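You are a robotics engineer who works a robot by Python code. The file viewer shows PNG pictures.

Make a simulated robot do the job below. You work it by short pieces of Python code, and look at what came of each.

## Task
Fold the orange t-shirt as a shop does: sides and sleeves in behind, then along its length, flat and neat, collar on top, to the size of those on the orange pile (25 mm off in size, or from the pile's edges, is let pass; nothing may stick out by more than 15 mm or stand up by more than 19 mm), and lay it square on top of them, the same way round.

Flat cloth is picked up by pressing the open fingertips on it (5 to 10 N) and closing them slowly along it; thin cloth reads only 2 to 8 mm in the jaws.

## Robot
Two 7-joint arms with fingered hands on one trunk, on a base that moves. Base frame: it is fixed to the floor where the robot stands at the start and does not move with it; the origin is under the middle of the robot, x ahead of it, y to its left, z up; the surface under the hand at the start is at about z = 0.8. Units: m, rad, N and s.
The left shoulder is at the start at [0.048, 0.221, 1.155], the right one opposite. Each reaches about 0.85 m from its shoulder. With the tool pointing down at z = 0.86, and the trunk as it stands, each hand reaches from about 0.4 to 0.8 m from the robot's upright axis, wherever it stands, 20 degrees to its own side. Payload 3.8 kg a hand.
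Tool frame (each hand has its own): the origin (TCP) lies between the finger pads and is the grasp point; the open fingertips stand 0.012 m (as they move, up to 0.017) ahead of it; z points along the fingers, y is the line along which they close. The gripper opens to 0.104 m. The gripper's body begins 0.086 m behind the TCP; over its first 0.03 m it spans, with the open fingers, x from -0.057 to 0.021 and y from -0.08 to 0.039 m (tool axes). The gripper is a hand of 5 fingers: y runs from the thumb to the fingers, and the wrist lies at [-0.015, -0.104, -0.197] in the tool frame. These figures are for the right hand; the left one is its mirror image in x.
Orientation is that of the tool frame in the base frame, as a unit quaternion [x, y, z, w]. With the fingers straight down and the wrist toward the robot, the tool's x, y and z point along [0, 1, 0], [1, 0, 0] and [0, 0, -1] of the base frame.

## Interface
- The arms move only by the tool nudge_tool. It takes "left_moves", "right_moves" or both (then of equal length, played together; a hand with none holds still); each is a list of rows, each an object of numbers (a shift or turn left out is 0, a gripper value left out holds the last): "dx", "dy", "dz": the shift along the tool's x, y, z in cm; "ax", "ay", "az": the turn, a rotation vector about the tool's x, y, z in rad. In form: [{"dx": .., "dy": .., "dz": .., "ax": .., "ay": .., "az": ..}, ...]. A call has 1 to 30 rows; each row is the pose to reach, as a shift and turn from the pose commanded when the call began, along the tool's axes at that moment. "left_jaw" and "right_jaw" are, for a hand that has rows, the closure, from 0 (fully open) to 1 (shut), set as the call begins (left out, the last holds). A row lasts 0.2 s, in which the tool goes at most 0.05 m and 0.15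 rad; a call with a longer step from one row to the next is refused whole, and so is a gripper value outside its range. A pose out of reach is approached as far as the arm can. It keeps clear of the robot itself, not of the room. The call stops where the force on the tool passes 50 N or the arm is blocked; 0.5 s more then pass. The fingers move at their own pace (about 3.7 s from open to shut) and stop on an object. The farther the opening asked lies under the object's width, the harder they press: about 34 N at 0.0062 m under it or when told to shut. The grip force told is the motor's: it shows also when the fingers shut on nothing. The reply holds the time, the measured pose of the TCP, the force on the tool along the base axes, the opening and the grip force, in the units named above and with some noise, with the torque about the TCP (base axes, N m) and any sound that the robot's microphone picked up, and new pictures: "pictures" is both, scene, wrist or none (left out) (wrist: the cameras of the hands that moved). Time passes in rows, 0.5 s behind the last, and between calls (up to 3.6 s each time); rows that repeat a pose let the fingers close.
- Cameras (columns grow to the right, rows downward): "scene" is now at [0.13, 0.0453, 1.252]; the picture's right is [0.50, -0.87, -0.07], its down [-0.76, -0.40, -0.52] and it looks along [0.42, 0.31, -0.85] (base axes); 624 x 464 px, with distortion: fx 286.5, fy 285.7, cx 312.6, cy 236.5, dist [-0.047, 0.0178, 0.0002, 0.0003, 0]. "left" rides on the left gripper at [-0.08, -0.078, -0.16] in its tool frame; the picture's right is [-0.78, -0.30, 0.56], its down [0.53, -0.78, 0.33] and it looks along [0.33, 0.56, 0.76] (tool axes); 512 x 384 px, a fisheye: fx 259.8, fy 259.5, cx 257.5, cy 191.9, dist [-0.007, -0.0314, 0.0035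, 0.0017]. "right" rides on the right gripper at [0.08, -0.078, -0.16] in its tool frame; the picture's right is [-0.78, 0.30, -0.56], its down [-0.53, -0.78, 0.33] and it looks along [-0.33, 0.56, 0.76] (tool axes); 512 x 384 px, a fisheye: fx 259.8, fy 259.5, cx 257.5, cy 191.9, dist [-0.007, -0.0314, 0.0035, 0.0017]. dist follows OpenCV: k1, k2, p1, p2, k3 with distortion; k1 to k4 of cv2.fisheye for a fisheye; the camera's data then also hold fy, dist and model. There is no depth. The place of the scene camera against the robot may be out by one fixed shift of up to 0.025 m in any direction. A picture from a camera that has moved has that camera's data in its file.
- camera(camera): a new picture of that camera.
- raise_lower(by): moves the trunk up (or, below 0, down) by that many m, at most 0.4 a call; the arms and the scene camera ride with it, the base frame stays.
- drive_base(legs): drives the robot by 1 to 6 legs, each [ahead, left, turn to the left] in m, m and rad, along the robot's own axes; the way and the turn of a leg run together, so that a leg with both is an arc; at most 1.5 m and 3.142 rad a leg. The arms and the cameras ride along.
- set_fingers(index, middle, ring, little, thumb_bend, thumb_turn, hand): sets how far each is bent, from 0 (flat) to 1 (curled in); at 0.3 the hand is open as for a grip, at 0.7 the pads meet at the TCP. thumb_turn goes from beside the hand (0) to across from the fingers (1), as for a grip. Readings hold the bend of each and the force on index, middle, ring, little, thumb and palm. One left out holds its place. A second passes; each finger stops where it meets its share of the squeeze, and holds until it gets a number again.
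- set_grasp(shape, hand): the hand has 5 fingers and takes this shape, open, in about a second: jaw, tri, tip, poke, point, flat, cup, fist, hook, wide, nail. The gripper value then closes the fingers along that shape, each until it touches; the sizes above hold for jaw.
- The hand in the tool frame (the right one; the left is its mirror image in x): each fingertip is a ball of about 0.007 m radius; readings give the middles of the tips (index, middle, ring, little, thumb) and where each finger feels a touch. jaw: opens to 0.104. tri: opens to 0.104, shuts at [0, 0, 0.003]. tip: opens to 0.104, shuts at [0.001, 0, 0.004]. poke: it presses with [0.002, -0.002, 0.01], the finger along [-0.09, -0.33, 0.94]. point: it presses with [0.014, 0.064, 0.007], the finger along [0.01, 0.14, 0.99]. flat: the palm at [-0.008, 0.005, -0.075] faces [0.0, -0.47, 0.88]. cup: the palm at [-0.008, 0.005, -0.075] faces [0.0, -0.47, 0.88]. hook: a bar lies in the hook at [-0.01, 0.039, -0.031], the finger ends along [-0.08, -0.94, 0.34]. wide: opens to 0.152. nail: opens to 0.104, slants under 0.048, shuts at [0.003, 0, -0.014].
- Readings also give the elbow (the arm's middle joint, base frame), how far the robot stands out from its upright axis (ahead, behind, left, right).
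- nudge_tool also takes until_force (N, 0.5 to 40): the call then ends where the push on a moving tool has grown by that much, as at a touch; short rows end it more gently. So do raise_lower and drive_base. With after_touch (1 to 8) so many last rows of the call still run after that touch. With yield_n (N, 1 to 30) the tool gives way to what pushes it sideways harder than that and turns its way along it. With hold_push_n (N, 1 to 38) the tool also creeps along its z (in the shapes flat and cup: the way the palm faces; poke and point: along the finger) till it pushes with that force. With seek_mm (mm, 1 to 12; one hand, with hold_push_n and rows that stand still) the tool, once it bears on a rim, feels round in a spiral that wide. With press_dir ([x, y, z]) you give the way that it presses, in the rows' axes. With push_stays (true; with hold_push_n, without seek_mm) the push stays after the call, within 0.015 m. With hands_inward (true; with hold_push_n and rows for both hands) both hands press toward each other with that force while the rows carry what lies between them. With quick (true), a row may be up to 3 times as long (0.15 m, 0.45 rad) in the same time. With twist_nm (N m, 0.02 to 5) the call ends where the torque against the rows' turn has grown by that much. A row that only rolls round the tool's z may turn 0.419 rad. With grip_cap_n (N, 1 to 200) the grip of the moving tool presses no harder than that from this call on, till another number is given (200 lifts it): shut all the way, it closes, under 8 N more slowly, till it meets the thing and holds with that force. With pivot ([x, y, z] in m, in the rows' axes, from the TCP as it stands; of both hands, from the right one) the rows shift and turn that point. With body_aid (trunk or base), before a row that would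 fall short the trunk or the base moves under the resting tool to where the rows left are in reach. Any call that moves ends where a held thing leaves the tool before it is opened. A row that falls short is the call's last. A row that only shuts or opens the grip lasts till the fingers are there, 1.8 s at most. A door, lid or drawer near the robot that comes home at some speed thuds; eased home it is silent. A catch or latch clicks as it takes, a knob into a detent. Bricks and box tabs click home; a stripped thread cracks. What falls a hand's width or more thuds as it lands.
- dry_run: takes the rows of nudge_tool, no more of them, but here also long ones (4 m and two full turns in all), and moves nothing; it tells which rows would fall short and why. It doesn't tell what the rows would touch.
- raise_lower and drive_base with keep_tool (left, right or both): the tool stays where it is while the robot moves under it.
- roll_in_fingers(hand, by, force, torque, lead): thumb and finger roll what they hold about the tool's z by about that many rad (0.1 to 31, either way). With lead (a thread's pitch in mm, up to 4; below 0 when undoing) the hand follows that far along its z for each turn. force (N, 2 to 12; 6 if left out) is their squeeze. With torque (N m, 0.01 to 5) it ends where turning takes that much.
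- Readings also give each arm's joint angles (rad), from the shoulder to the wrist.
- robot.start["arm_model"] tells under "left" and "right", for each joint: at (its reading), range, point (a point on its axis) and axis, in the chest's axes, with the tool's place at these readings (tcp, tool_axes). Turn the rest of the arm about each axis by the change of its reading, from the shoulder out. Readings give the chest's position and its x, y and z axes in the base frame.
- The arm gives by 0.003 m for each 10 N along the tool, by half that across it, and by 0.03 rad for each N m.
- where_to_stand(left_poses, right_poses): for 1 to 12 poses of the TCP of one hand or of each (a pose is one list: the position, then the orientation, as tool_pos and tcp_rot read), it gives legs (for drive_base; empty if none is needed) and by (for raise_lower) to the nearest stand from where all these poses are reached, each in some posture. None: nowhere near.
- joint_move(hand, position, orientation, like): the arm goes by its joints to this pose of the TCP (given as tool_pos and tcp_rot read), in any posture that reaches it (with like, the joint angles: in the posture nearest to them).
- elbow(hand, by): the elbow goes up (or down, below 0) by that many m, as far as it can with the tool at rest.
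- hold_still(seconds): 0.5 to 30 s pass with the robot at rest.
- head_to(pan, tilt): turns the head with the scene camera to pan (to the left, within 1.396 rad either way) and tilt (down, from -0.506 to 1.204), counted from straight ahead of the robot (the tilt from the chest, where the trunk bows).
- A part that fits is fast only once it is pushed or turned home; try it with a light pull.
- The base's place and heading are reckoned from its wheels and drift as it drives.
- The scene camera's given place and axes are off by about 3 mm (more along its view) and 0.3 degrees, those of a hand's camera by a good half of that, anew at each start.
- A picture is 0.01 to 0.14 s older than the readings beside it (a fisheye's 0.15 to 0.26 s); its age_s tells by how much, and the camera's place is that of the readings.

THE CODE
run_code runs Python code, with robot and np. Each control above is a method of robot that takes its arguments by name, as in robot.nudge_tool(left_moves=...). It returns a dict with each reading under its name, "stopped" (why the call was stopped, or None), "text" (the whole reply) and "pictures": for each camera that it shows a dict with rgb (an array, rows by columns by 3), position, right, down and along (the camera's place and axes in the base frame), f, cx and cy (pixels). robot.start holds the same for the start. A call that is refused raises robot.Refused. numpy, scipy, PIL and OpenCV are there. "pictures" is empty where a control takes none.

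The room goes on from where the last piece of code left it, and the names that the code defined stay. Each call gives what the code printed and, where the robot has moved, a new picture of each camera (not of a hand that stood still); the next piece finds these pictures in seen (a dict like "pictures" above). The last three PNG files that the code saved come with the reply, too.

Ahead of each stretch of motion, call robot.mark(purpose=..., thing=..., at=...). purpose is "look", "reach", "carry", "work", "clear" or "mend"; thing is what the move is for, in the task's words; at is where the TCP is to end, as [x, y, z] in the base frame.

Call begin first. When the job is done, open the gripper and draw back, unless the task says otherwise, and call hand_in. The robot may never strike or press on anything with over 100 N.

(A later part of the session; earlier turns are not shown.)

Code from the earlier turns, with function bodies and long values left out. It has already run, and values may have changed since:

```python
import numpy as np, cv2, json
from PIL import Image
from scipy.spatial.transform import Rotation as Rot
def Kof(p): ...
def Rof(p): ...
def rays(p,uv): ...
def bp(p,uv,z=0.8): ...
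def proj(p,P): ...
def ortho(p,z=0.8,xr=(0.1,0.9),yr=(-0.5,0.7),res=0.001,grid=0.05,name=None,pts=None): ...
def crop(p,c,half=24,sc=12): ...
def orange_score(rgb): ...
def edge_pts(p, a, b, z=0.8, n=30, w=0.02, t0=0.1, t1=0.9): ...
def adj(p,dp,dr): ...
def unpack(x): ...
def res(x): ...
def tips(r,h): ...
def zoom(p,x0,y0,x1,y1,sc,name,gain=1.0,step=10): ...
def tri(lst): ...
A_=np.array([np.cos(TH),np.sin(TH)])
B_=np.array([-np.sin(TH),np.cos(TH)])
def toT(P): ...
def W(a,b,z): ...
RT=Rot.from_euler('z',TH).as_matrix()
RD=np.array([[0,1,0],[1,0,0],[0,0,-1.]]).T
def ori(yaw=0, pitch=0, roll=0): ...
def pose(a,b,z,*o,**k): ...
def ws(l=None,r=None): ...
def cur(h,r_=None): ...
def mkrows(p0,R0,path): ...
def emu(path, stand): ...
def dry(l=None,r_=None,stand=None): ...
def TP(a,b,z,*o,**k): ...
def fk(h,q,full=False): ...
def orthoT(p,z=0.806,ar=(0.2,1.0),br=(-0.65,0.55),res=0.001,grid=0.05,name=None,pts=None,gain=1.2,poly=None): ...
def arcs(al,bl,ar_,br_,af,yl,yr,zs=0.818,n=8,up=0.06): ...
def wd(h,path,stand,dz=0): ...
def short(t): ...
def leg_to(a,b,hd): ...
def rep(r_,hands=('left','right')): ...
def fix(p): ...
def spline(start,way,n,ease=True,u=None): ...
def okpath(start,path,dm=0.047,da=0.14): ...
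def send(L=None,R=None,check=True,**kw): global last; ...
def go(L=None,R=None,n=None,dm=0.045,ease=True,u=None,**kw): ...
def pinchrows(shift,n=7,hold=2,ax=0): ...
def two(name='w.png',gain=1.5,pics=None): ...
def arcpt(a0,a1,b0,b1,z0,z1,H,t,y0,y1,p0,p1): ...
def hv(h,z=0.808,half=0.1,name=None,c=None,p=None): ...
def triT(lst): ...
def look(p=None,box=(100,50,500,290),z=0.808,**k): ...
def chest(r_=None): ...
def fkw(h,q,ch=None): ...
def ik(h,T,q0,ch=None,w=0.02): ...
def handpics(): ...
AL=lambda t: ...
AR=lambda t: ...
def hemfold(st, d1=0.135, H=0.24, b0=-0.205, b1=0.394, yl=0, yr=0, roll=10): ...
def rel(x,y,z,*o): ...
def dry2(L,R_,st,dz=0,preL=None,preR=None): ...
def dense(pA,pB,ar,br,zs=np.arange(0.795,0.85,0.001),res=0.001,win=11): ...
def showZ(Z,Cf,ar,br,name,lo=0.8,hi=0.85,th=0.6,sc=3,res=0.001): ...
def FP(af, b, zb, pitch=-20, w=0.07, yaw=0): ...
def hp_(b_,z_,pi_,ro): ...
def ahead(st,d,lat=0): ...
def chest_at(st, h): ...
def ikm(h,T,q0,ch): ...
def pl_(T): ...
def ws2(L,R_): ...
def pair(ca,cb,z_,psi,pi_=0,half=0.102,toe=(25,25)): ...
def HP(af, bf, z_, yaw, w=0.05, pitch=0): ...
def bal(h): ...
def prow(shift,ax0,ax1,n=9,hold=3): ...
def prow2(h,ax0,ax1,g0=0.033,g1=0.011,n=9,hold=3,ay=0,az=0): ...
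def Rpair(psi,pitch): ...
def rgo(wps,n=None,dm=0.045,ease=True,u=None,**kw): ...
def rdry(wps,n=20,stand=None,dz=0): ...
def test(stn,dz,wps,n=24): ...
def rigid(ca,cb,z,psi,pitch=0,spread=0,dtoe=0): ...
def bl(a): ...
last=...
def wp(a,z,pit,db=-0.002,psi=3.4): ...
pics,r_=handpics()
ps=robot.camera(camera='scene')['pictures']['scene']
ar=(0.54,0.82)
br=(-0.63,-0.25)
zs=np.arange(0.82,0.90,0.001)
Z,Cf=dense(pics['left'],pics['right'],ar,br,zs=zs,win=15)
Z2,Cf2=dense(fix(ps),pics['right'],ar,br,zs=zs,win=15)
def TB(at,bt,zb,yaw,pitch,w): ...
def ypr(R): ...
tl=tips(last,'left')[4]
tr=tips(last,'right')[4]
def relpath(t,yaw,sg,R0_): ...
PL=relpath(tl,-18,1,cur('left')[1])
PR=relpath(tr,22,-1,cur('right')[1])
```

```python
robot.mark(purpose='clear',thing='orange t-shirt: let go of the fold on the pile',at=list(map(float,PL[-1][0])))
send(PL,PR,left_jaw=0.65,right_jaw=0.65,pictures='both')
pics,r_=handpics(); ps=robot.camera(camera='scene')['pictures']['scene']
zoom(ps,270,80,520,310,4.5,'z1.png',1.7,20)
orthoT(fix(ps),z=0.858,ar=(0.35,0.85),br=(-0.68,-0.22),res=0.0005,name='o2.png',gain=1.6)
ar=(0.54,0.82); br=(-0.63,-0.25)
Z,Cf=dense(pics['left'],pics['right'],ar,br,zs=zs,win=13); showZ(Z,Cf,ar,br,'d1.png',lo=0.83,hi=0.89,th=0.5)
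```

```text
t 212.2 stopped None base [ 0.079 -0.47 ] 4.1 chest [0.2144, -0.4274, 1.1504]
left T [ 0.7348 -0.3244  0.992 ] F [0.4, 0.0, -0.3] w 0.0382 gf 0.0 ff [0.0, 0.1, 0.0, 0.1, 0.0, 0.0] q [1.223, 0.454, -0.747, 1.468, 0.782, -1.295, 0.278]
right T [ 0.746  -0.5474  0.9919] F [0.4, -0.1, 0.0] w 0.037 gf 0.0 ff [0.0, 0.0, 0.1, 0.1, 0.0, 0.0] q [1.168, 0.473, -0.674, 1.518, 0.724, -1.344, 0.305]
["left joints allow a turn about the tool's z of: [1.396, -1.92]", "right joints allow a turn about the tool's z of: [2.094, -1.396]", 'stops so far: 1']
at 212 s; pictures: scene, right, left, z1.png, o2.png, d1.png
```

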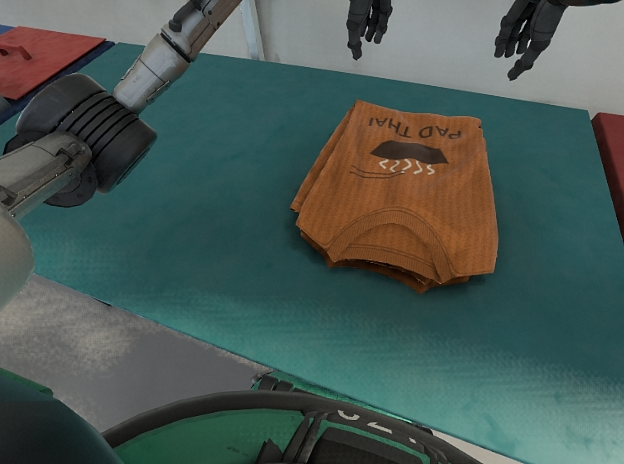

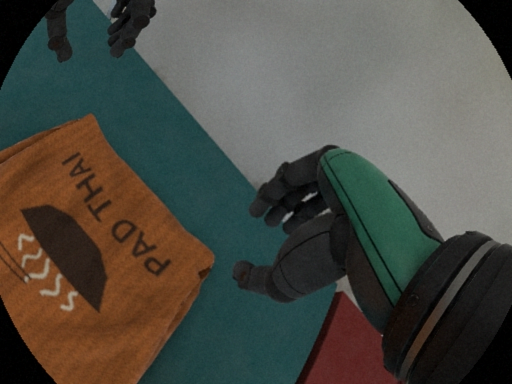

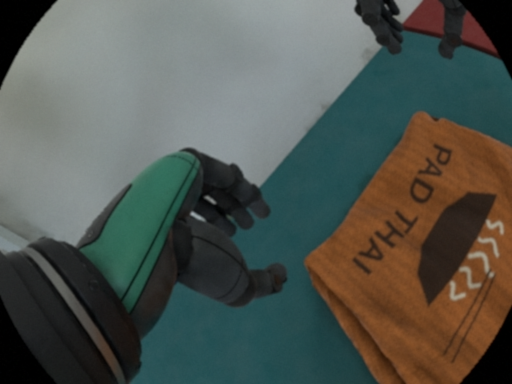

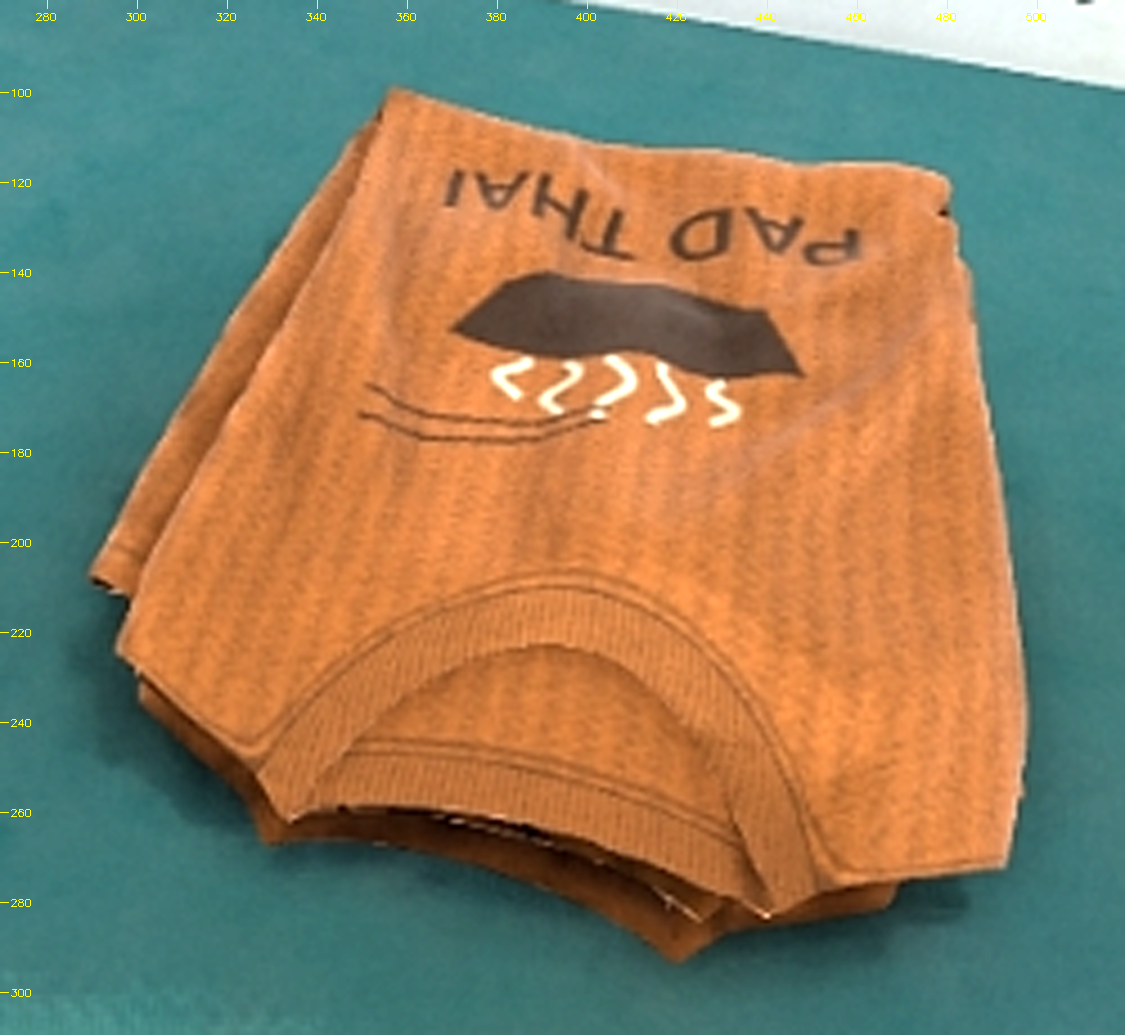

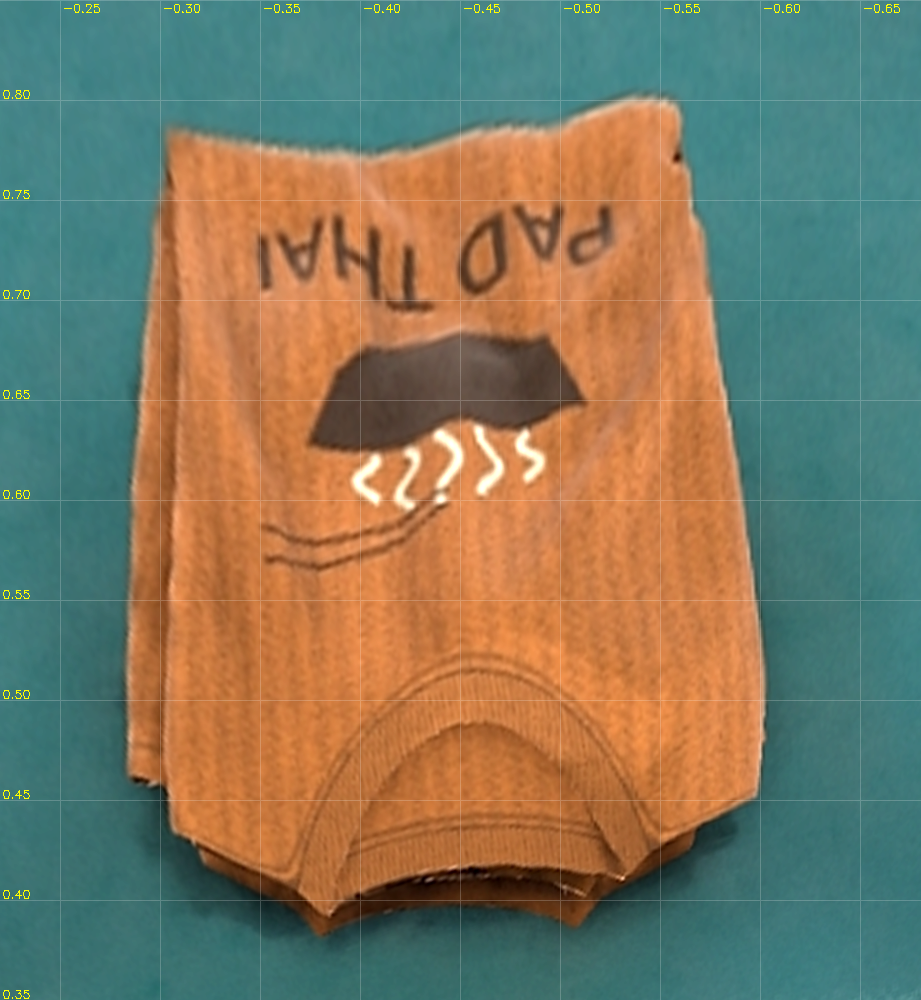

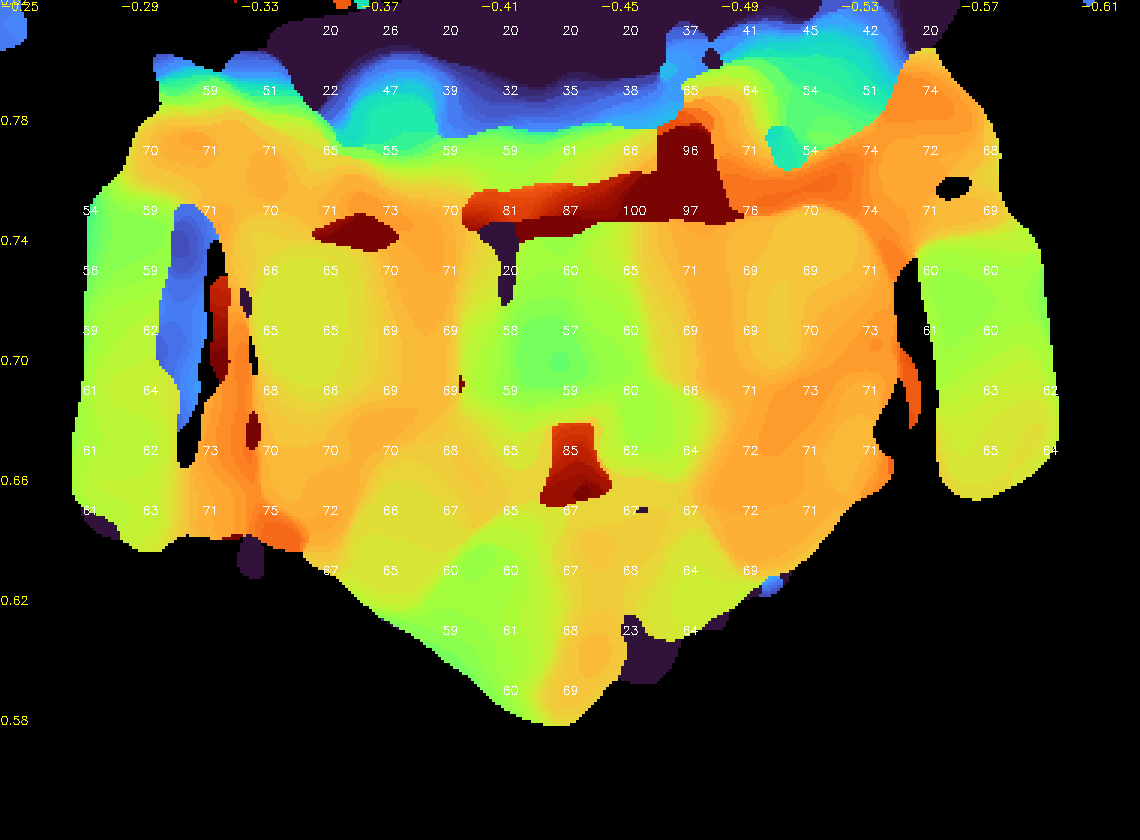

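```python
A=orthoT(pics['right'],z=0.865,ar=(0.52,0.84),br=(-0.64,-0.24),res=0.0006,gain=2,grid=0.02)
B=orthoT(pics['left'],z=0.865,ar=(0.52,0.84),br=(-0.64,-0.24),res=0.0006,gain=2,grid=0.02)
Image.fromarray(np.hstack([A,B])).save('o1.png')
print('farL',triT([(fix(ps),(356.5,99.5)),(pics['left'],(306,259)),(pics['right'],(93,114))]))
print('farR notch',triT([(fix(ps),(479,126.5)),(pics['left'],(435,119)),(pics['right'],(206,273))]))
print('bowlL',triT([(fix(ps),(370,152.5)),(pics['left'],(428,303)),(pics['right'],(21,209))]))
print('bowlR',triT([(fix(ps),(448,163)),(pics['left'],(495,195)),(pics['right'],(99,311))]))
for nm,uv,zz in (('hemL',(289.5,208),(0.84,0.85,0.86)),('shL',(295.5,224),(0.85,0.86)),('shR',(493,272),(0.85,0.86)),('maxR',(498,240),(0.85,0.86,0.87)),('colL',(334,262.5),(0.85,0.86)),('colR',(440,283),(0.85,0.86)),('pile shL',(300.5,234),(0.81,0.82)),('pile shR',(467.5,280.5),(0.81,0.82)),('pile colL',(329.5,267),(0.805,0.815)),('pile colR',(420,293),(0.805,0.815))):
    print(nm,[toT(bp(fix(ps),uv,z_))[0].round(3).tolist() for z_ in zz])
```

```text
farL (array([ 0.7697, -0.3104,  0.8662]), [0.0035, 0.0036, 0.0014])
farR notch (array([ 0.7594, -0.5589,  0.8675]), [0.0039, 0.002, 0.0038])
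bowlL (array([ 0.6273, -0.3767,  0.8607]), [0.002, 0.0024, 0.0006])
bowlR (array([ 0.6374, -0.5118,  0.8681]), [0.0013, 0.0009, 0.0008])
hemL [[0.473, -0.278], [0.466, -0.282], [0.46, -0.286]]
shL [[0.44, -0.304], [0.434, -0.307]]
shR [[0.458, -0.602], [0.451, -0.597]]
maxR [[0.516, -0.606], [0.508, -0.602], [0.5, -0.597]]
colL [[0.396, -0.384], [0.391, -0.385]]
colR [[0.415, -0.533], [0.41, -0.531]]
pile shL [[0.447, -0.306], [0.442, -0.309]]
pile shR [[0.455, -0.583], [0.449, -0.579]]
pile colL [[0.407, -0.373], [0.402, -0.375]]
pile colR [[0.412, -0.518], [0.408, -0.517]]
at 212 s; pictures: o1.png
```

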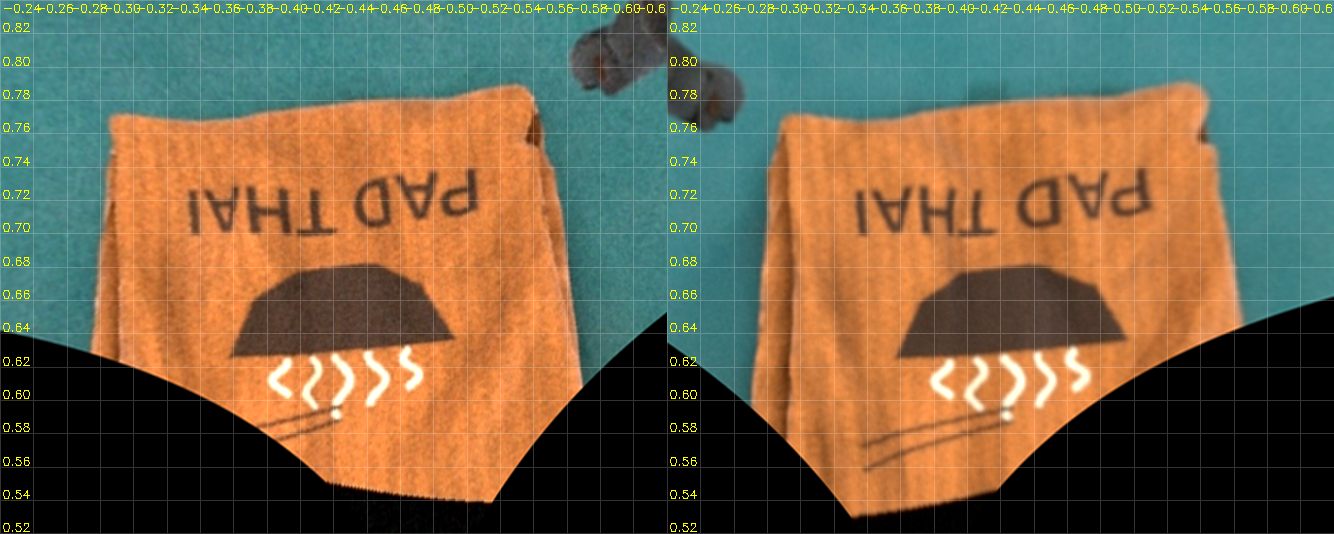

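```python
def chk(P_L,P_R,n=24,stand=None,dz=0):
    L=spline(cur('left'),P_L,n,True,None) if P_L else None; R_=spline(cur('right'),P_R,n,True,None) if P_R else None
    if stand: return dry2([P_L[-1]],[P_R[-1]],stand,dz)
    return short(dry(L,R_))
for pit in (35,50):
  for toe in (10,25,40):
    l=[TB(0.55,-0.30,0.98,-toe,pit/2,0.06),TB(0.40,-0.29,0.86,-toe+3,pit,0.06)]; r=[TB(0.55,-0.59,0.98,toe,pit/2,0.06),TB(0.41,-0.60,0.86,toe+3,pit,0.06)]
    print(pit,toe,'here:',chk(l,r)[:110].replace('\n',' '),'| back:',chk(l,r,stand=(-0.08,-0.475,3.4))[:110].replace('\n',' '))
```

```text
35 10 here: left hand would fall short: row 15, 16, 17, 18, 19, 20, 21, 22, 23, 24 (row 15: joint 4 at its end (1 is at th | back: every row is in reach
35 25 here: left hand would fall short: row 16, 17, 18, 19, 20, 21, 22, 23, 24 (row 16: joint 4 at its end (1 is at the sh | back: every row is in reach
35 40 here: left hand would fall short: row 18, 19, 20, 21, 22, 23, 24 (row 18: joint 4 at its end (1 is at the shoulder); | back: every row is in reach
50 10 here: left hand would fall short: row 14, 15, 16, 17, 18, 19, 20, 21, 22, 23, 24 (row 14: joint 4 at its end (1 is a | back: every row is in reach
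50 25 here: left hand would fall short: row 15, 16, 17, 18, 19, 20, 21, 22, 23, 24 (row 15: joint 4 at its end (1 is at th | back: every row is in reach
50 40 here: left hand would fall short: row 17, 18, 19, 20, 21, 22, 23 (row 17: joint 4 at its end (1 is at the shoulder); | back: every row is in reach
at 212 s; pictures: scene
```

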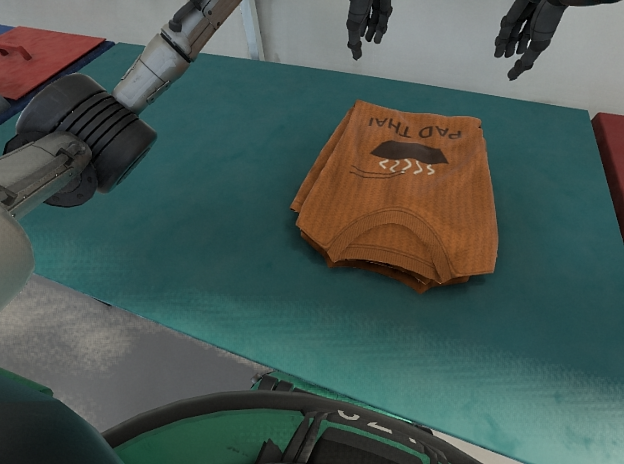

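```python
robot.mark(purpose='mend',thing='orange t-shirt: side flaps of the under half have spread',at=list(map(float,W(0.41,-0.30,0.89))))
last=robot.drive_base(legs=[leg_to(-0.09,-0.472,3.0)]); rep(last)
l=[TB(0.45,-0.31,0.94,-17,30,0.05),TB(0.375,-0.305,0.852,-15,52,0.06)]; r=[TB(0.46,-0.57,0.94,21,30,0.05),TB(0.385,-0.59,0.852,21,52,0.06)]
go(l,r,left_jaw=0.42,right_jaw=0.42,pictures='both')
```

```text
t 214.2 stopped None base [-0.094 -0.475] 3.3 chest [0.0502, -0.4775, 1.1505]
left T [ 0.5654 -0.3392  0.9921] F [0.1, 0.2, -0.6] w 0.0382 gf 0.0 ff [0.0, 0.0, 0.0, 0.0, 0.0, 0.1] q [1.223, 0.452, -0.747, 1.468, 0.782, -1.295, 0.278]
right T [ 0.5734 -0.5618  0.9916] F [0.5, -0.1, -0.1] w 0.037 gf 0.0 ff [0.0, 0.0, 0.0, 0.1, 0.0, 0.0] q [1.169, 0.471, -0.674, 1.517, 0.726, -1.344, 0.304]
['stops so far: 1']
t 216.3 stopped None base [-0.094 -0.475] 3.3 chest [0.0495, -0.4777, 1.1505]
left T [ 0.3943 -0.3108  0.8911] F [0.8, -0.2, -0.6] w 0.0594 gf 0.0 ff [0.0, 0.0, 0.1, 0.0, 0.0, 0.0] q [-0.168, 0.592, -0.251, 2.253, -0.452, -0.291, 0.895]
right T [ 0.4034 -0.5829  0.8913] F [0.4, -0.1, 0.2] w 0.0589 gf 0.1 ff [0.0, 0.0, 0.0, 0.0, 0.1, 0.0] q [-0.187, 0.592, -0.251, 2.269, -0.475, -0.298, 0.906]
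["left joints allow a turn about the tool's z of: [1.047, -0.698]", "right joints allow a turn about the tool's z of: [0.698, -0.873]", 'stops so far: 1']
at 216 s; pictures: scene, right, left
```

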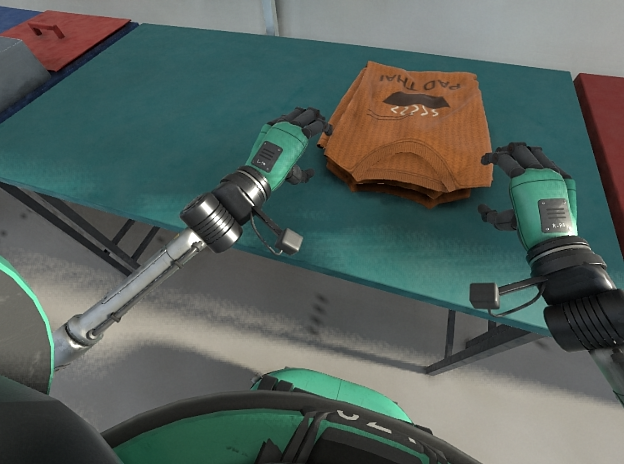

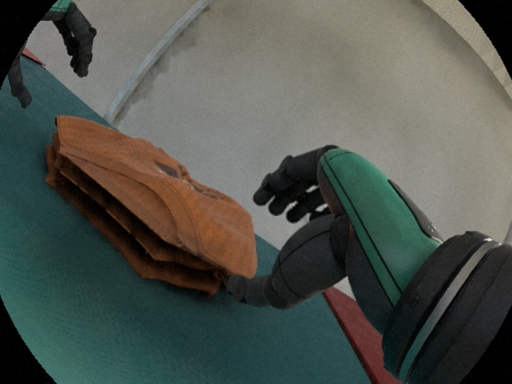

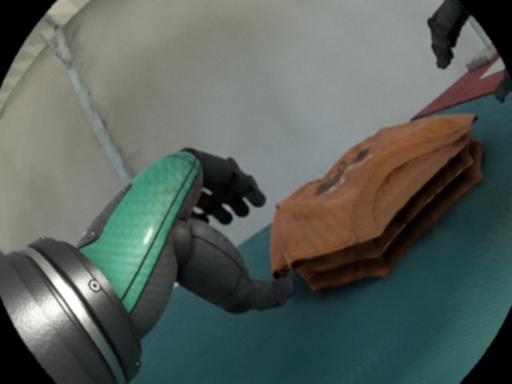

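```python
def avg(h,n=6):
    P=[robot.camera(camera=h)['pictures'][h] for _ in range(n)]
    p=dict(P[-1]); p['rgb']=np.mean([q['rgb'].astype(np.float32) for q in P],0); return p
def front(p,a=0.46,br=(-0.64,-0.25),zr=(0.79,0.90),res=0.0003,gain=2.0,gam=0.7,name=None,axis='a',slope=0.0):
    zs_=np.arange(zr[1],zr[0],-res); bs=np.arange(br[1],br[0],-res)
    Zz,Bb=np.meshgrid(zs_,bs,indexing='ij')
    if axis=='a': XY=(a-slope*(Bb.ravel()+0.445))[:,None]*A_+Bb.ravel()[:,None]*B_
    else: XY=Bb.ravel()[:,None]*A_+a*B_
    uv=proj(p,np.c_[XY,Zz.ravel()]).astype(np.float32)
    im=cv2.remap(np.asarray(p['rgb'],np.float32),uv[:,0].reshape(Zz.shape),uv[:,1].reshape(Zz.shape),cv2.INTER_CUBIC)
    im=np.ascontiguousarray((np.clip(im*gain/255,0,1)**gam*255).astype(np.uint8)); ov=im.copy()
    for z_ in np.arange(np.ceil(zr[0]/0.02)*0.02,zr[1],0.02):
        y=int((zr[1]-z_)/res); cv2.line(ov,(0,y),(im.shape[1],y),(255,255,255),1); cv2.putText(im,'%.2f'%z_,(2,y-2),0,0.4,(255,255,0),1); cv2.putText(ov,'%.2f'%z_,(2,y-2),0,0.4,(255,255,0),1)
    for b_ in np.arange(np.ceil(br[0]/0.02)*0.02,br[1],0.02):
        x=int((br[1]-b_)/res); cv2.line(ov,(x,0),(x,im.shape[0]),(255,255,255),1); cv2.putText(im,'%.2f'%b_,(x+2,12),0,0.4,(255,255,0),1); cv2.putText(ov,'%.2f'%b_,(x+2,12),0,0.4,(255,255,0),1)
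    im=cv2.addWeighted(im,0.85,ov,0.15,0)
    if name: Image.fromarray(im).save(name)
    return im
pl=avg('left'); pr=avg('right')
for p in (pl,pr): print(toT(p['position']),p['position'][2])
Image.fromarray(np.vstack([front(pl,0.455,slope=0.05,gain=1.6),front(pr,0.455,slope=0.05,gain=1.6)])).save('f1.png')
ps=avg('scene',4); ps['rgb']=ps['rgb'].astype(np.uint8)
zoom(ps,305,50,505,220,6,'z1.png',1.7,20)
```

```text
[ 0.205  -0.3422] 0.9287
[ 0.2114 -0.5687] 0.9288
at 216 s; pictures: f1.png, z1.png
```

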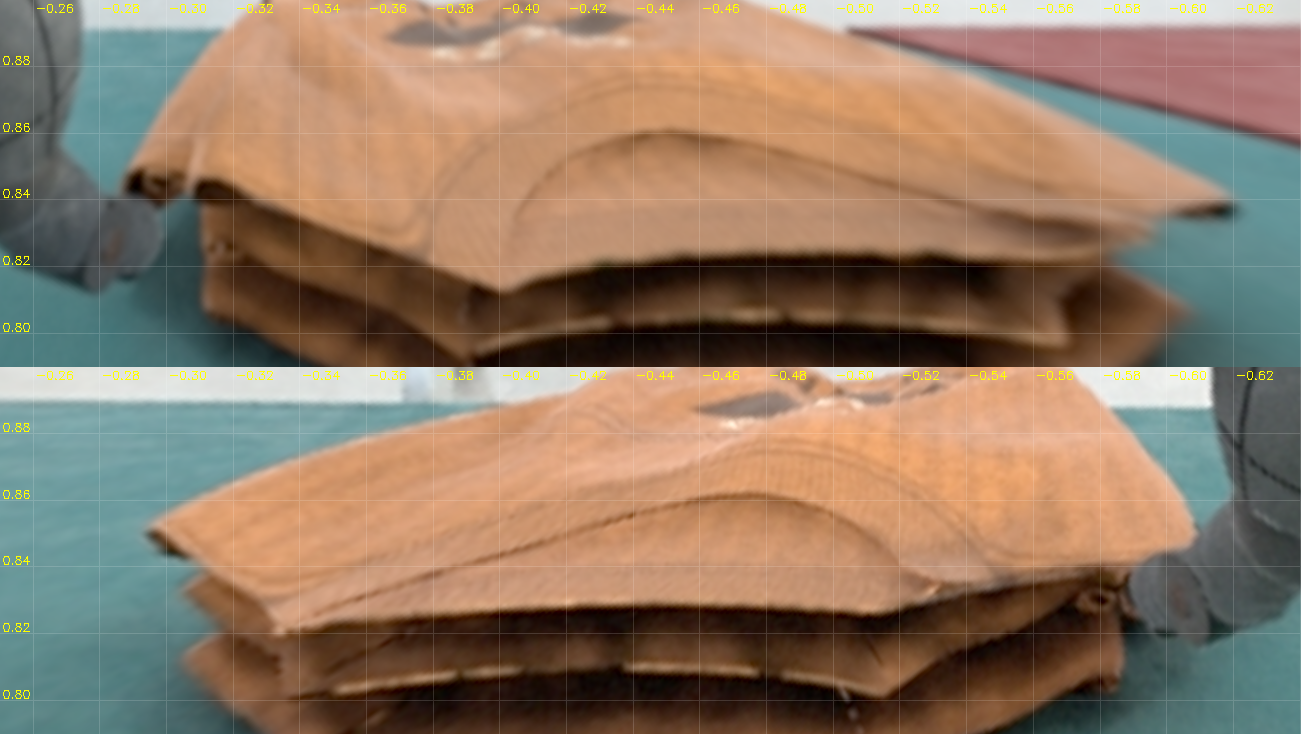

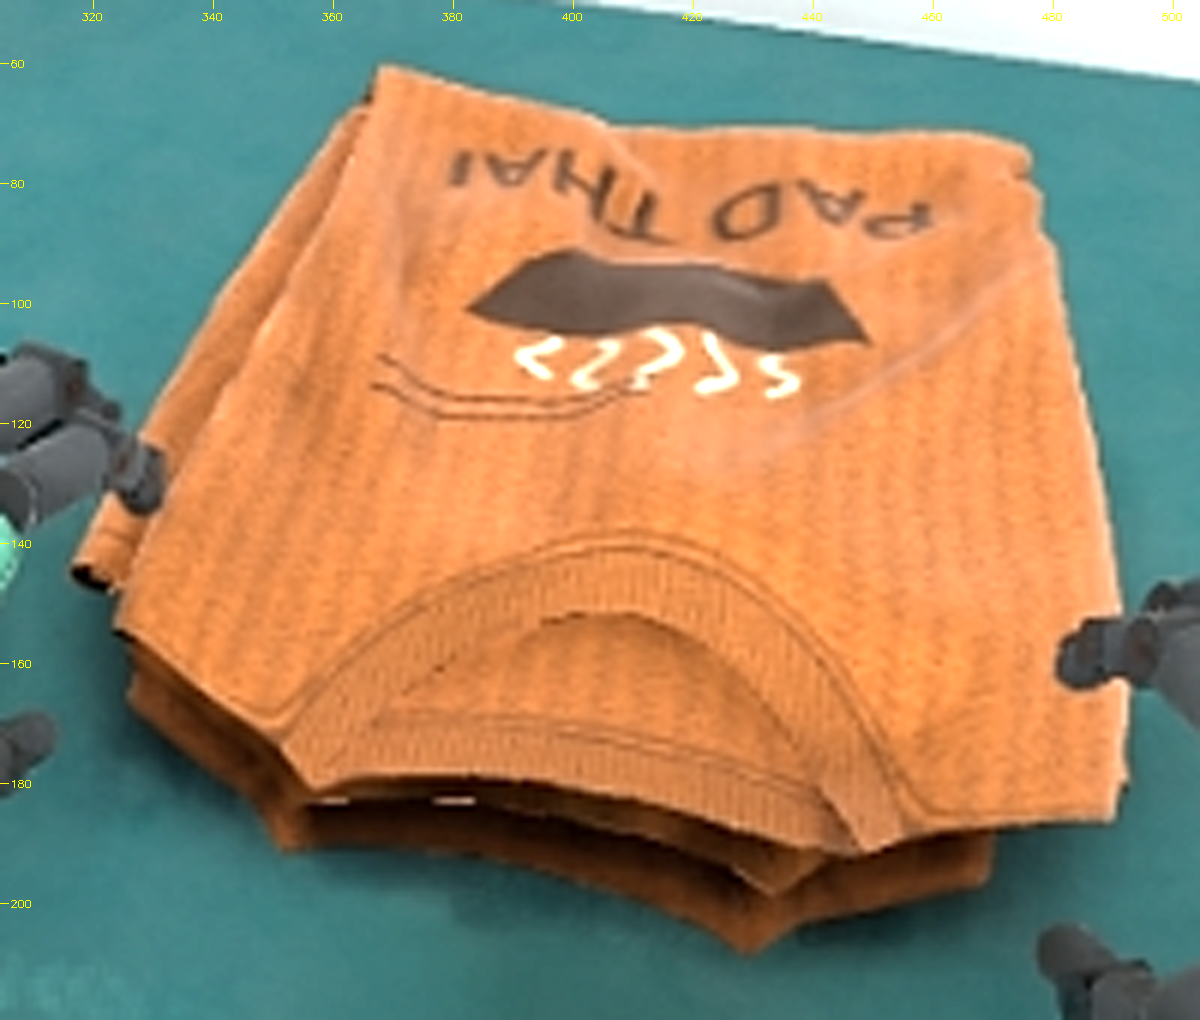

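```python
def fuv(p,x,y,a=0.455,slope=0.05,br=(-0.64,-0.25),zr=(0.79,0.90),res=0.0003):
    b=br[1]-x*res; z=zr[1]-y*res
    return tuple(proj(p,W(a-slope*(b+0.445),b,z)[None])[0])
S=lambda x,y:(305+x/6-0.5+0.5/6,50+y/6-0.5+0.5/6)
fs=fix(ps)
print('hemL outer',triT([(fs,S(72,572)),(pl,fuv(pl,123,186))]))
print('shL',triT([(fs,S(115,626)),(pl,fuv(pl,195,185)),(pr,fuv(pr,148,168))]))
print('shR',triT([(fs,S(1115,817)),(pl,fuv(pl,1237,208))]))
print('hemR',triT([(fs,S(1129,782)),(pr,fuv(pr,1196,172))]))
print('colL',triT([(fs,S(316,791)),(pl,fuv(pl,505,292)),(pr,fuv(pr,275,265))]))
print('pile top colR',triT([(fs,S(772,895)),(pl,fuv(pl,1068,346)),(pr,fuv(pr,887,330))]))
print('pile bottom shL',triT([(fs,S(128,694)),(pl,fuv(pl,204,305)),(pr,fuv(pr,182,292))]))
print('pile bottom shR',triT([(fs,S(990,881)),(pl,fuv(pl,1193,312)),(pr,fuv(pr,1118,315))]))
print('pile top shL',triT([(pl,fuv(pl,204,215)),(pr,fuv(pr,185,226))]))
for h in ('left','right'): print(h,np.c_[toT(tips(last,h)),tips(last,h)[:,2]].round(4)[[0,4]],last[h+'_elbow'])
print('thumbL',triT([(fs,S(36,735)),(pl,fuv(pl,138,235))]),'thumbR',triT([(fs,S(1060,945)),(pr,fuv(pr,1155,225))]))
Image.fromarray(np.hstack([front(pl,0.46,br=(-0.36,-0.26),zr=(0.80,0.88),res=0.00016,gain=2.2),front(pr,0.47,br=(-0.64,-0.54),zr=(0.80,0.88),res=0.00016,gain=2.2)])).save('f1.png')
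```

```text
hemL outer (array([ 0.4732, -0.2788,  0.8356]), [0.0022, 0.0022])
shL (array([ 0.4353, -0.3077,  0.8517]), [0.0028, 0.0037, 0.0019])
shR (array([ 0.4543, -0.6062,  0.844 ]), [0.0038, 0.0038])
hemR (array([ 0.4748, -0.6097,  0.8444]), [0.001, 0.001])
colL (array([ 0.3948, -0.3848,  0.843 ]), [0.0031, 0.0039, 0.0022])
pile top colR (array([ 0.4135, -0.523 ,  0.8237]), [0.0053, 0.0038, 0.0026])
pile bottom shL (array([ 0.4442, -0.3088,  0.8133]), [0.0032, 0.0039, 0.0009])
pile bottom shR (array([ 0.4437, -0.5835,  0.8171]), [0.0048, 0.003, 0.0023])
pile top shL (array([ 0.4429, -0.3119,  0.836 ]), [0.0015, 0.0015])
left [[ 0.4179 -0.3226  0.9181]
 [ 0.3739 -0.306   0.8585]] [-0.079, -0.1221, 0.902]
right [[ 0.4249 -0.568   0.9175]
 [ 0.3837 -0.5903  0.8593]] [0.1581, -0.8401, 0.9029]
thumbL (array([ 0.3766, -0.3034,  0.8592]), [0.0029, 0.0029]) thumbR (array([ 0.3909, -0.5876,  0.8595]), [0.0011, 0.0011])
at 216 s; pictures: f1.png
```

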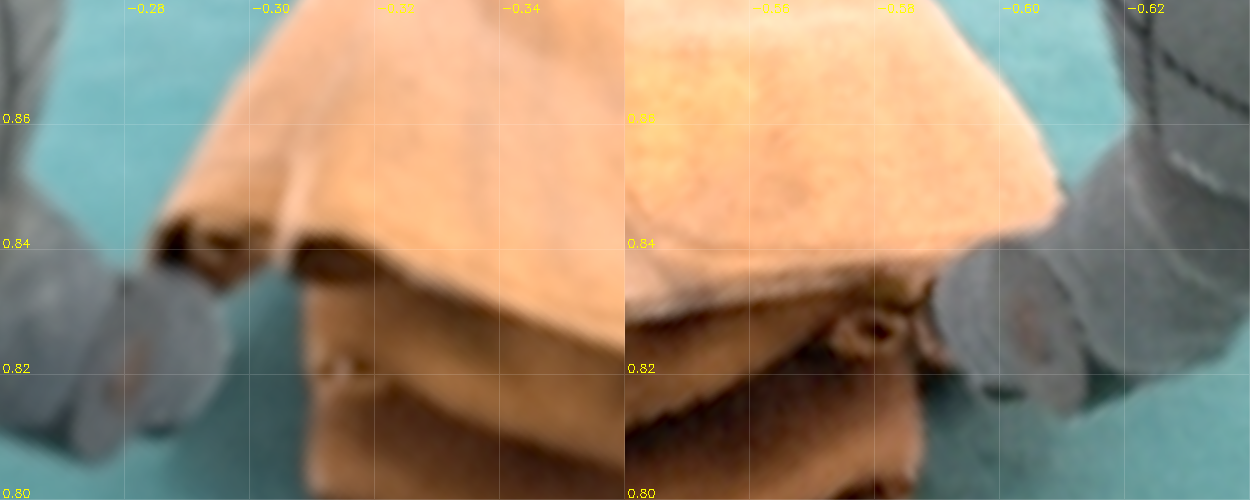

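```python
robot.mark(purpose='reach',thing='orange t-shirt: hem corners of the under half',at=list(map(float,TB(0.487,-0.293,0.808,-12,48,0.06)[0])))
l=[TB(0.425,-0.275,0.809,-12,48,0.06)]; r=[TB(0.43,-0.622,0.809,18,48,0.06)]
go(l,r,n=6)
pl=avg('left'); pr=avg('right')
for p in (pl,pr): print(toT(p['position']),p['position'][2])
Image.fromarray(np.vstack([front(pl,0.47,slope=0.03,gain=2.0,zr=(0.78,0.89)),front(pr,0.47,slope=0.03,gain=2.0,zr=(0.78,0.89))])).save('f1.png')
```

```text
t 218.0 stopped None base [-0.094 -0.475] 3.3 chest [0.0499, -0.4776, 1.1504]
left T [ 0.4487 -0.2795  0.8457] F [0.3, 0.2, -1.0] w 0.0594 gf 0.0 ff [0.0, 0.0, 0.1, 0.0, 0.0, 0.0] q [0.012, 0.586, -0.304, 2.012, -0.38, -0.283, 0.894]
right T [ 0.4521 -0.6149  0.8454] F [0.1, 0.0, 0.3] w 0.0589 gf 0.0 ff [0.1, 0.1, 0.0, 0.0, 0.1, 0.1] q [-0.049, 0.6, -0.272, 2.058, -0.41, -0.279, 0.915]
["left joints allow a turn about the tool's z of: [5.061, -0.698]", "right joints allow a turn about the tool's z of: [0.698, -5.061]", 'stops so far: 1']
[ 0.2644 -0.3213] 0.8959
[ 0.2639 -0.5896] 0.8953
at 218 s; pictures: scene, right, left, f1.png
```

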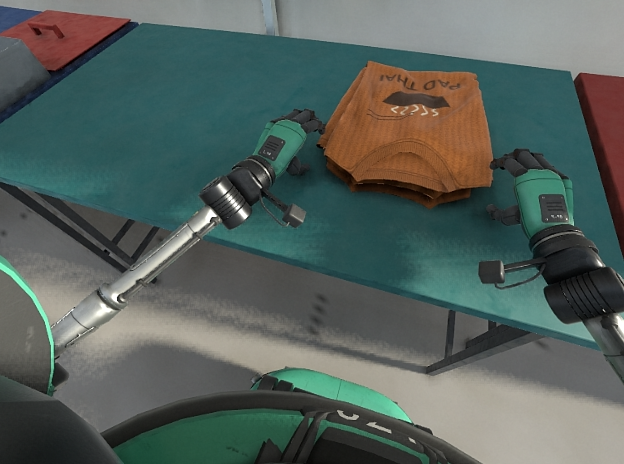

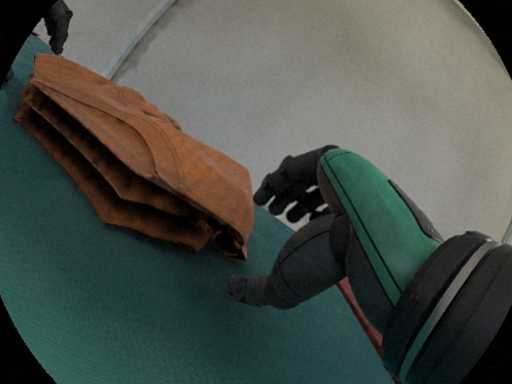

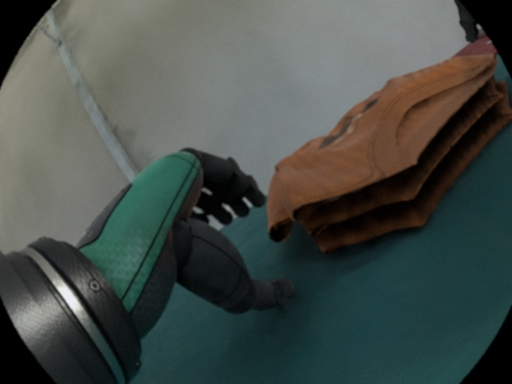

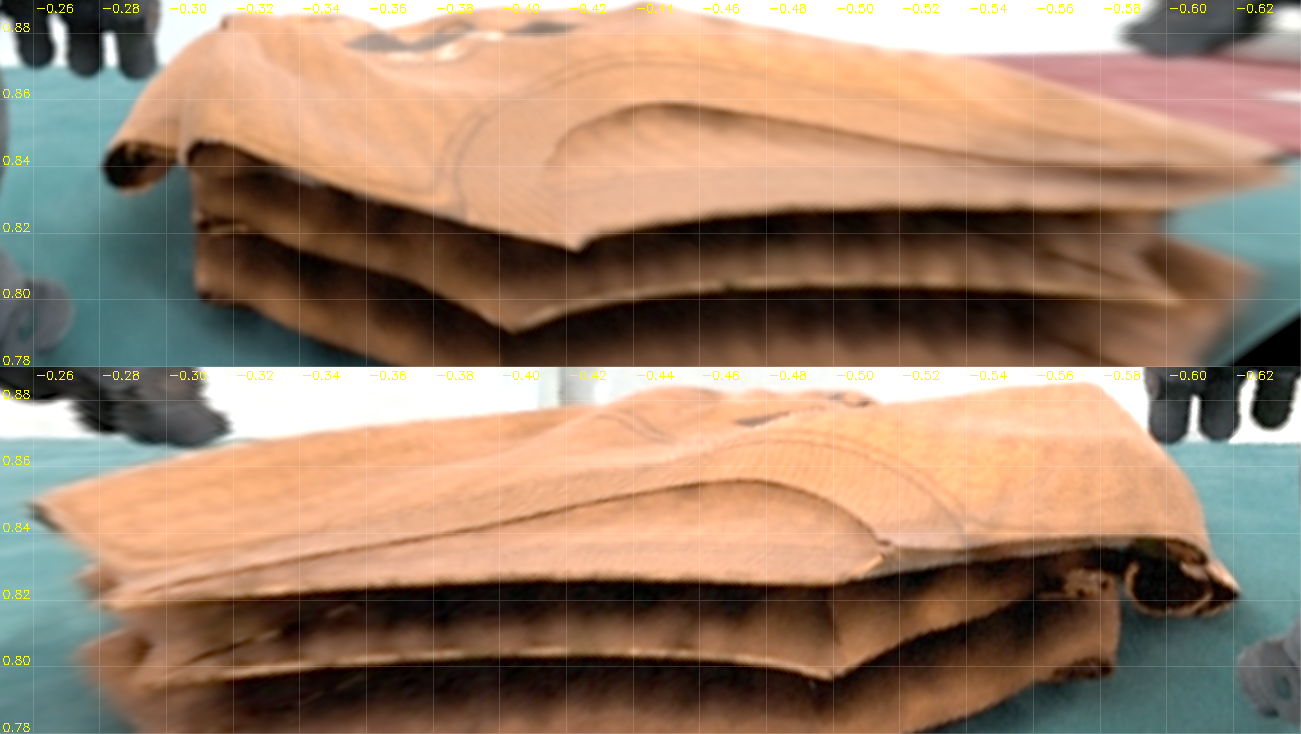

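```python
print(last['left_elbow'],last['right_elbow'])
l=[TB(0.45,-0.245,0.845,-28,47,0.06),TB(0.525,-0.262,0.868,-50,45,0.06)]; r=[TB(0.455,-0.655,0.845,34,47,0.06),TB(0.535,-0.635,0.868,56,45,0.06)]
print(chk(l,r))
for bs in (0.0,0.04,0.07):
  for toe in (35,45,53):
    print(bs,toe,dry2([TB(0.66,-0.30,0.845,-50,45,0.06),TB(0.80,-0.33,0.865,3-toe,45,0.0)],[TB(0.67,-0.58,0.845,56,45,0.06),TB(0.81,-0.55,0.865,3+toe,45,0.0)],(bs,-0.467,3.3))[:120].replace('\n',' '))
```

```text
[-0.037, -0.1101, 0.8959] [0.1909, -0.8299, 0.8989]
every row is in reach
0.0 35 every row is in reach
0.0 45 left hand would fall short: row 2 (row 2: the arm is stretched; short by 0.033 m and 0.035 rad; the last pose is in reac
0.0 53 left hand would fall short: row 2 (row 2: the arm is stretched; short by 0.052 m and 0.0 rad; the last pose is in reach 
0.04 35 every row is in reach
0.04 45 every row is in reach
0.04 53 left hand would fall short: row 2 (row 2: the arm is stretched; short by 0.011 m and 0.0 rad; the last pose is in reach 
0.07 35 every row is in reach
0.07 45 every row is in reach
0.07 53 every row is in reach
at 218 s; pictures: scene
```

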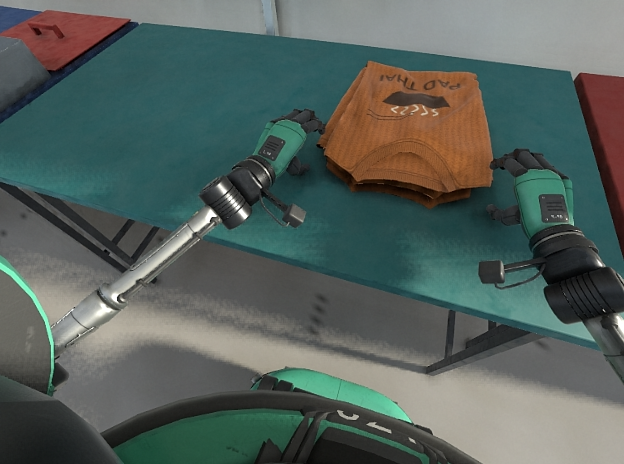

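```python
robot.mark(purpose='mend',thing='orange t-shirt: side edges of the front half, to uncover the hem flaps',at=list(map(float,TB(0.645,-0.275,0.868,-45,45,0.06)[0])))
l=[TB(0.445,-0.245,0.843,-26,47,0.06),TB(0.50,-0.272,0.872,-45,45,0.06)]; r=[TB(0.45,-0.655,0.843,32,47,0.06),TB(0.515,-0.625,0.872,51,45,0.06)]
go(l,r,n=8)
print(toT(np.array(last['left_elbow'])),last['left_elbow'][2],toT(np.array(last['right_elbow'])),last['right_elbow'][2])
if min(last['left_elbow'][2],last['right_elbow'][2])>0.90:
    last=robot.drive_base(legs=[leg_to(0.045,-0.467,3.3)]); rep(last)
```

```text
t 220.2 stopped None base [-0.094 -0.475] 3.3 chest [0.0496, -0.4776, 1.1504]
left T [ 0.5161 -0.2893  0.9074] F [0.4, 0.2, -0.5] w 0.0594 gf 0.0 ff [0.0, 0.0, 0.0, 0.1, 0.0, 0.0] q [1.131, 1.04, -1.295, 1.588, -0.066, 0.305, 1.286]
right T [ 0.5301 -0.6054  0.9073] F [0.1, -0.1, -0.3] w 0.0589 gf 0.1 ff [0.1, 0.1, 0.1, 0.0, 0.1, 0.0] q [1.028, 1.054, -1.168, 1.587, -0.187, 0.339, 1.372]
["left joints allow a turn about the tool's z of: [4.887, -3.491]", "right joints allow a turn about the tool's z of: [3.491, -4.887]", 'stops so far: 1']
[ 0.0815 -0.005 ] 1.057 [ 0.1208 -0.9244] 1.047
t 222.2 stopped None base [ 0.046 -0.465] 3.3 chest [0.1813, -0.4325, 1.1506]
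left T [ 0.6545 -0.2797  0.9077] F [0.5, 0.1, -0.9] w 0.0594 gf 0.0 ff [0.1, 0.1, 0.1, 0.0, 0.0, 0.1] q [1.129, 1.04, -1.293, 1.587, -0.065, 0.305, 1.285]
right T [ 0.6695 -0.5955  0.908 ] F [-0.1, -0.3, 0.3] w 0.0589 gf 0.1 ff [0.0, 0.0, 0.0, 0.0, 0.2, 0.0] q [1.026, 1.054, -1.166, 1.588, -0.187, 0.337, 1.37]
['stops so far: 1']
at 222 s; pictures: scene, right, left
```

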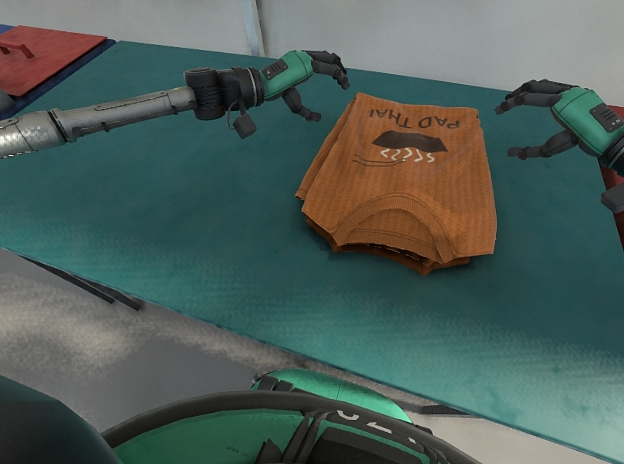

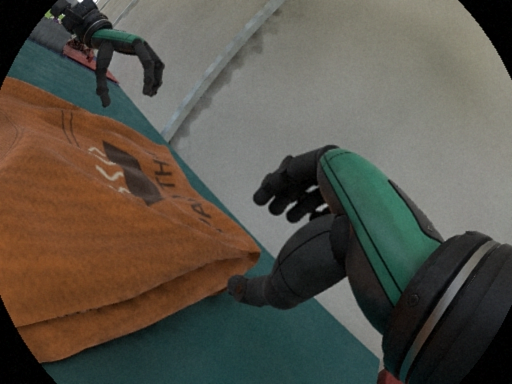

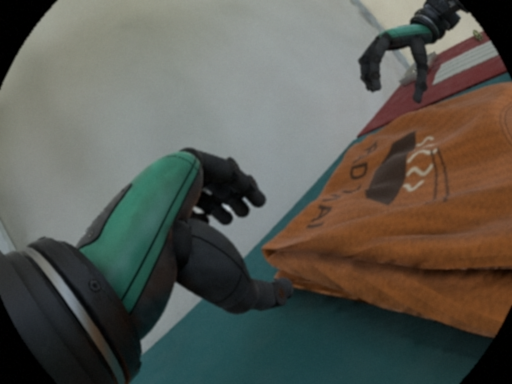

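```python
pl=avg('left'); pr=avg('right'); ps=avg('scene',4); fs=fix(ps)
for p in (pl,pr,fs): print(toT(p['position']),p['position'][2])
row1=np.hstack([orthoT(p,z=0.858,ar=(0.52,0.80),br=(-0.35,-0.25),res=0.0004,grid=0.02,gain=g,pts=toT(tips(last,'left'))[[4]]) for p,g in ((fs,1.7),(pl,2.0))])
row2=np.hstack([orthoT(p,z=0.858,ar=(0.52,0.80),br=(-0.63,-0.53),res=0.0004,grid=0.02,gain=g,pts=toT(tips(last,'right'))[[4]]) for p,g in ((fs,1.7),(pr,2.0))])
Image.fromarray(np.hstack([row1,row2])).save('o1.png')
Image.fromarray(np.vstack([front(pl,-0.31,br=(0.50,0.82),zr=(0.80,0.90),axis='b',res=0.00028,gain=1.8),front(pr,-0.575,br=(0.50,0.82),zr=(0.80,0.90),axis='b',res=0.00028,gain=1.8)])).save('f1.png')
```

```text
[ 0.479  -0.2174] 0.9677
[ 0.5009 -0.6749] 0.9666
[ 0.1806 -0.4337] 1.228497472399391
at 222 s; pictures: o1.png, f1.png
```

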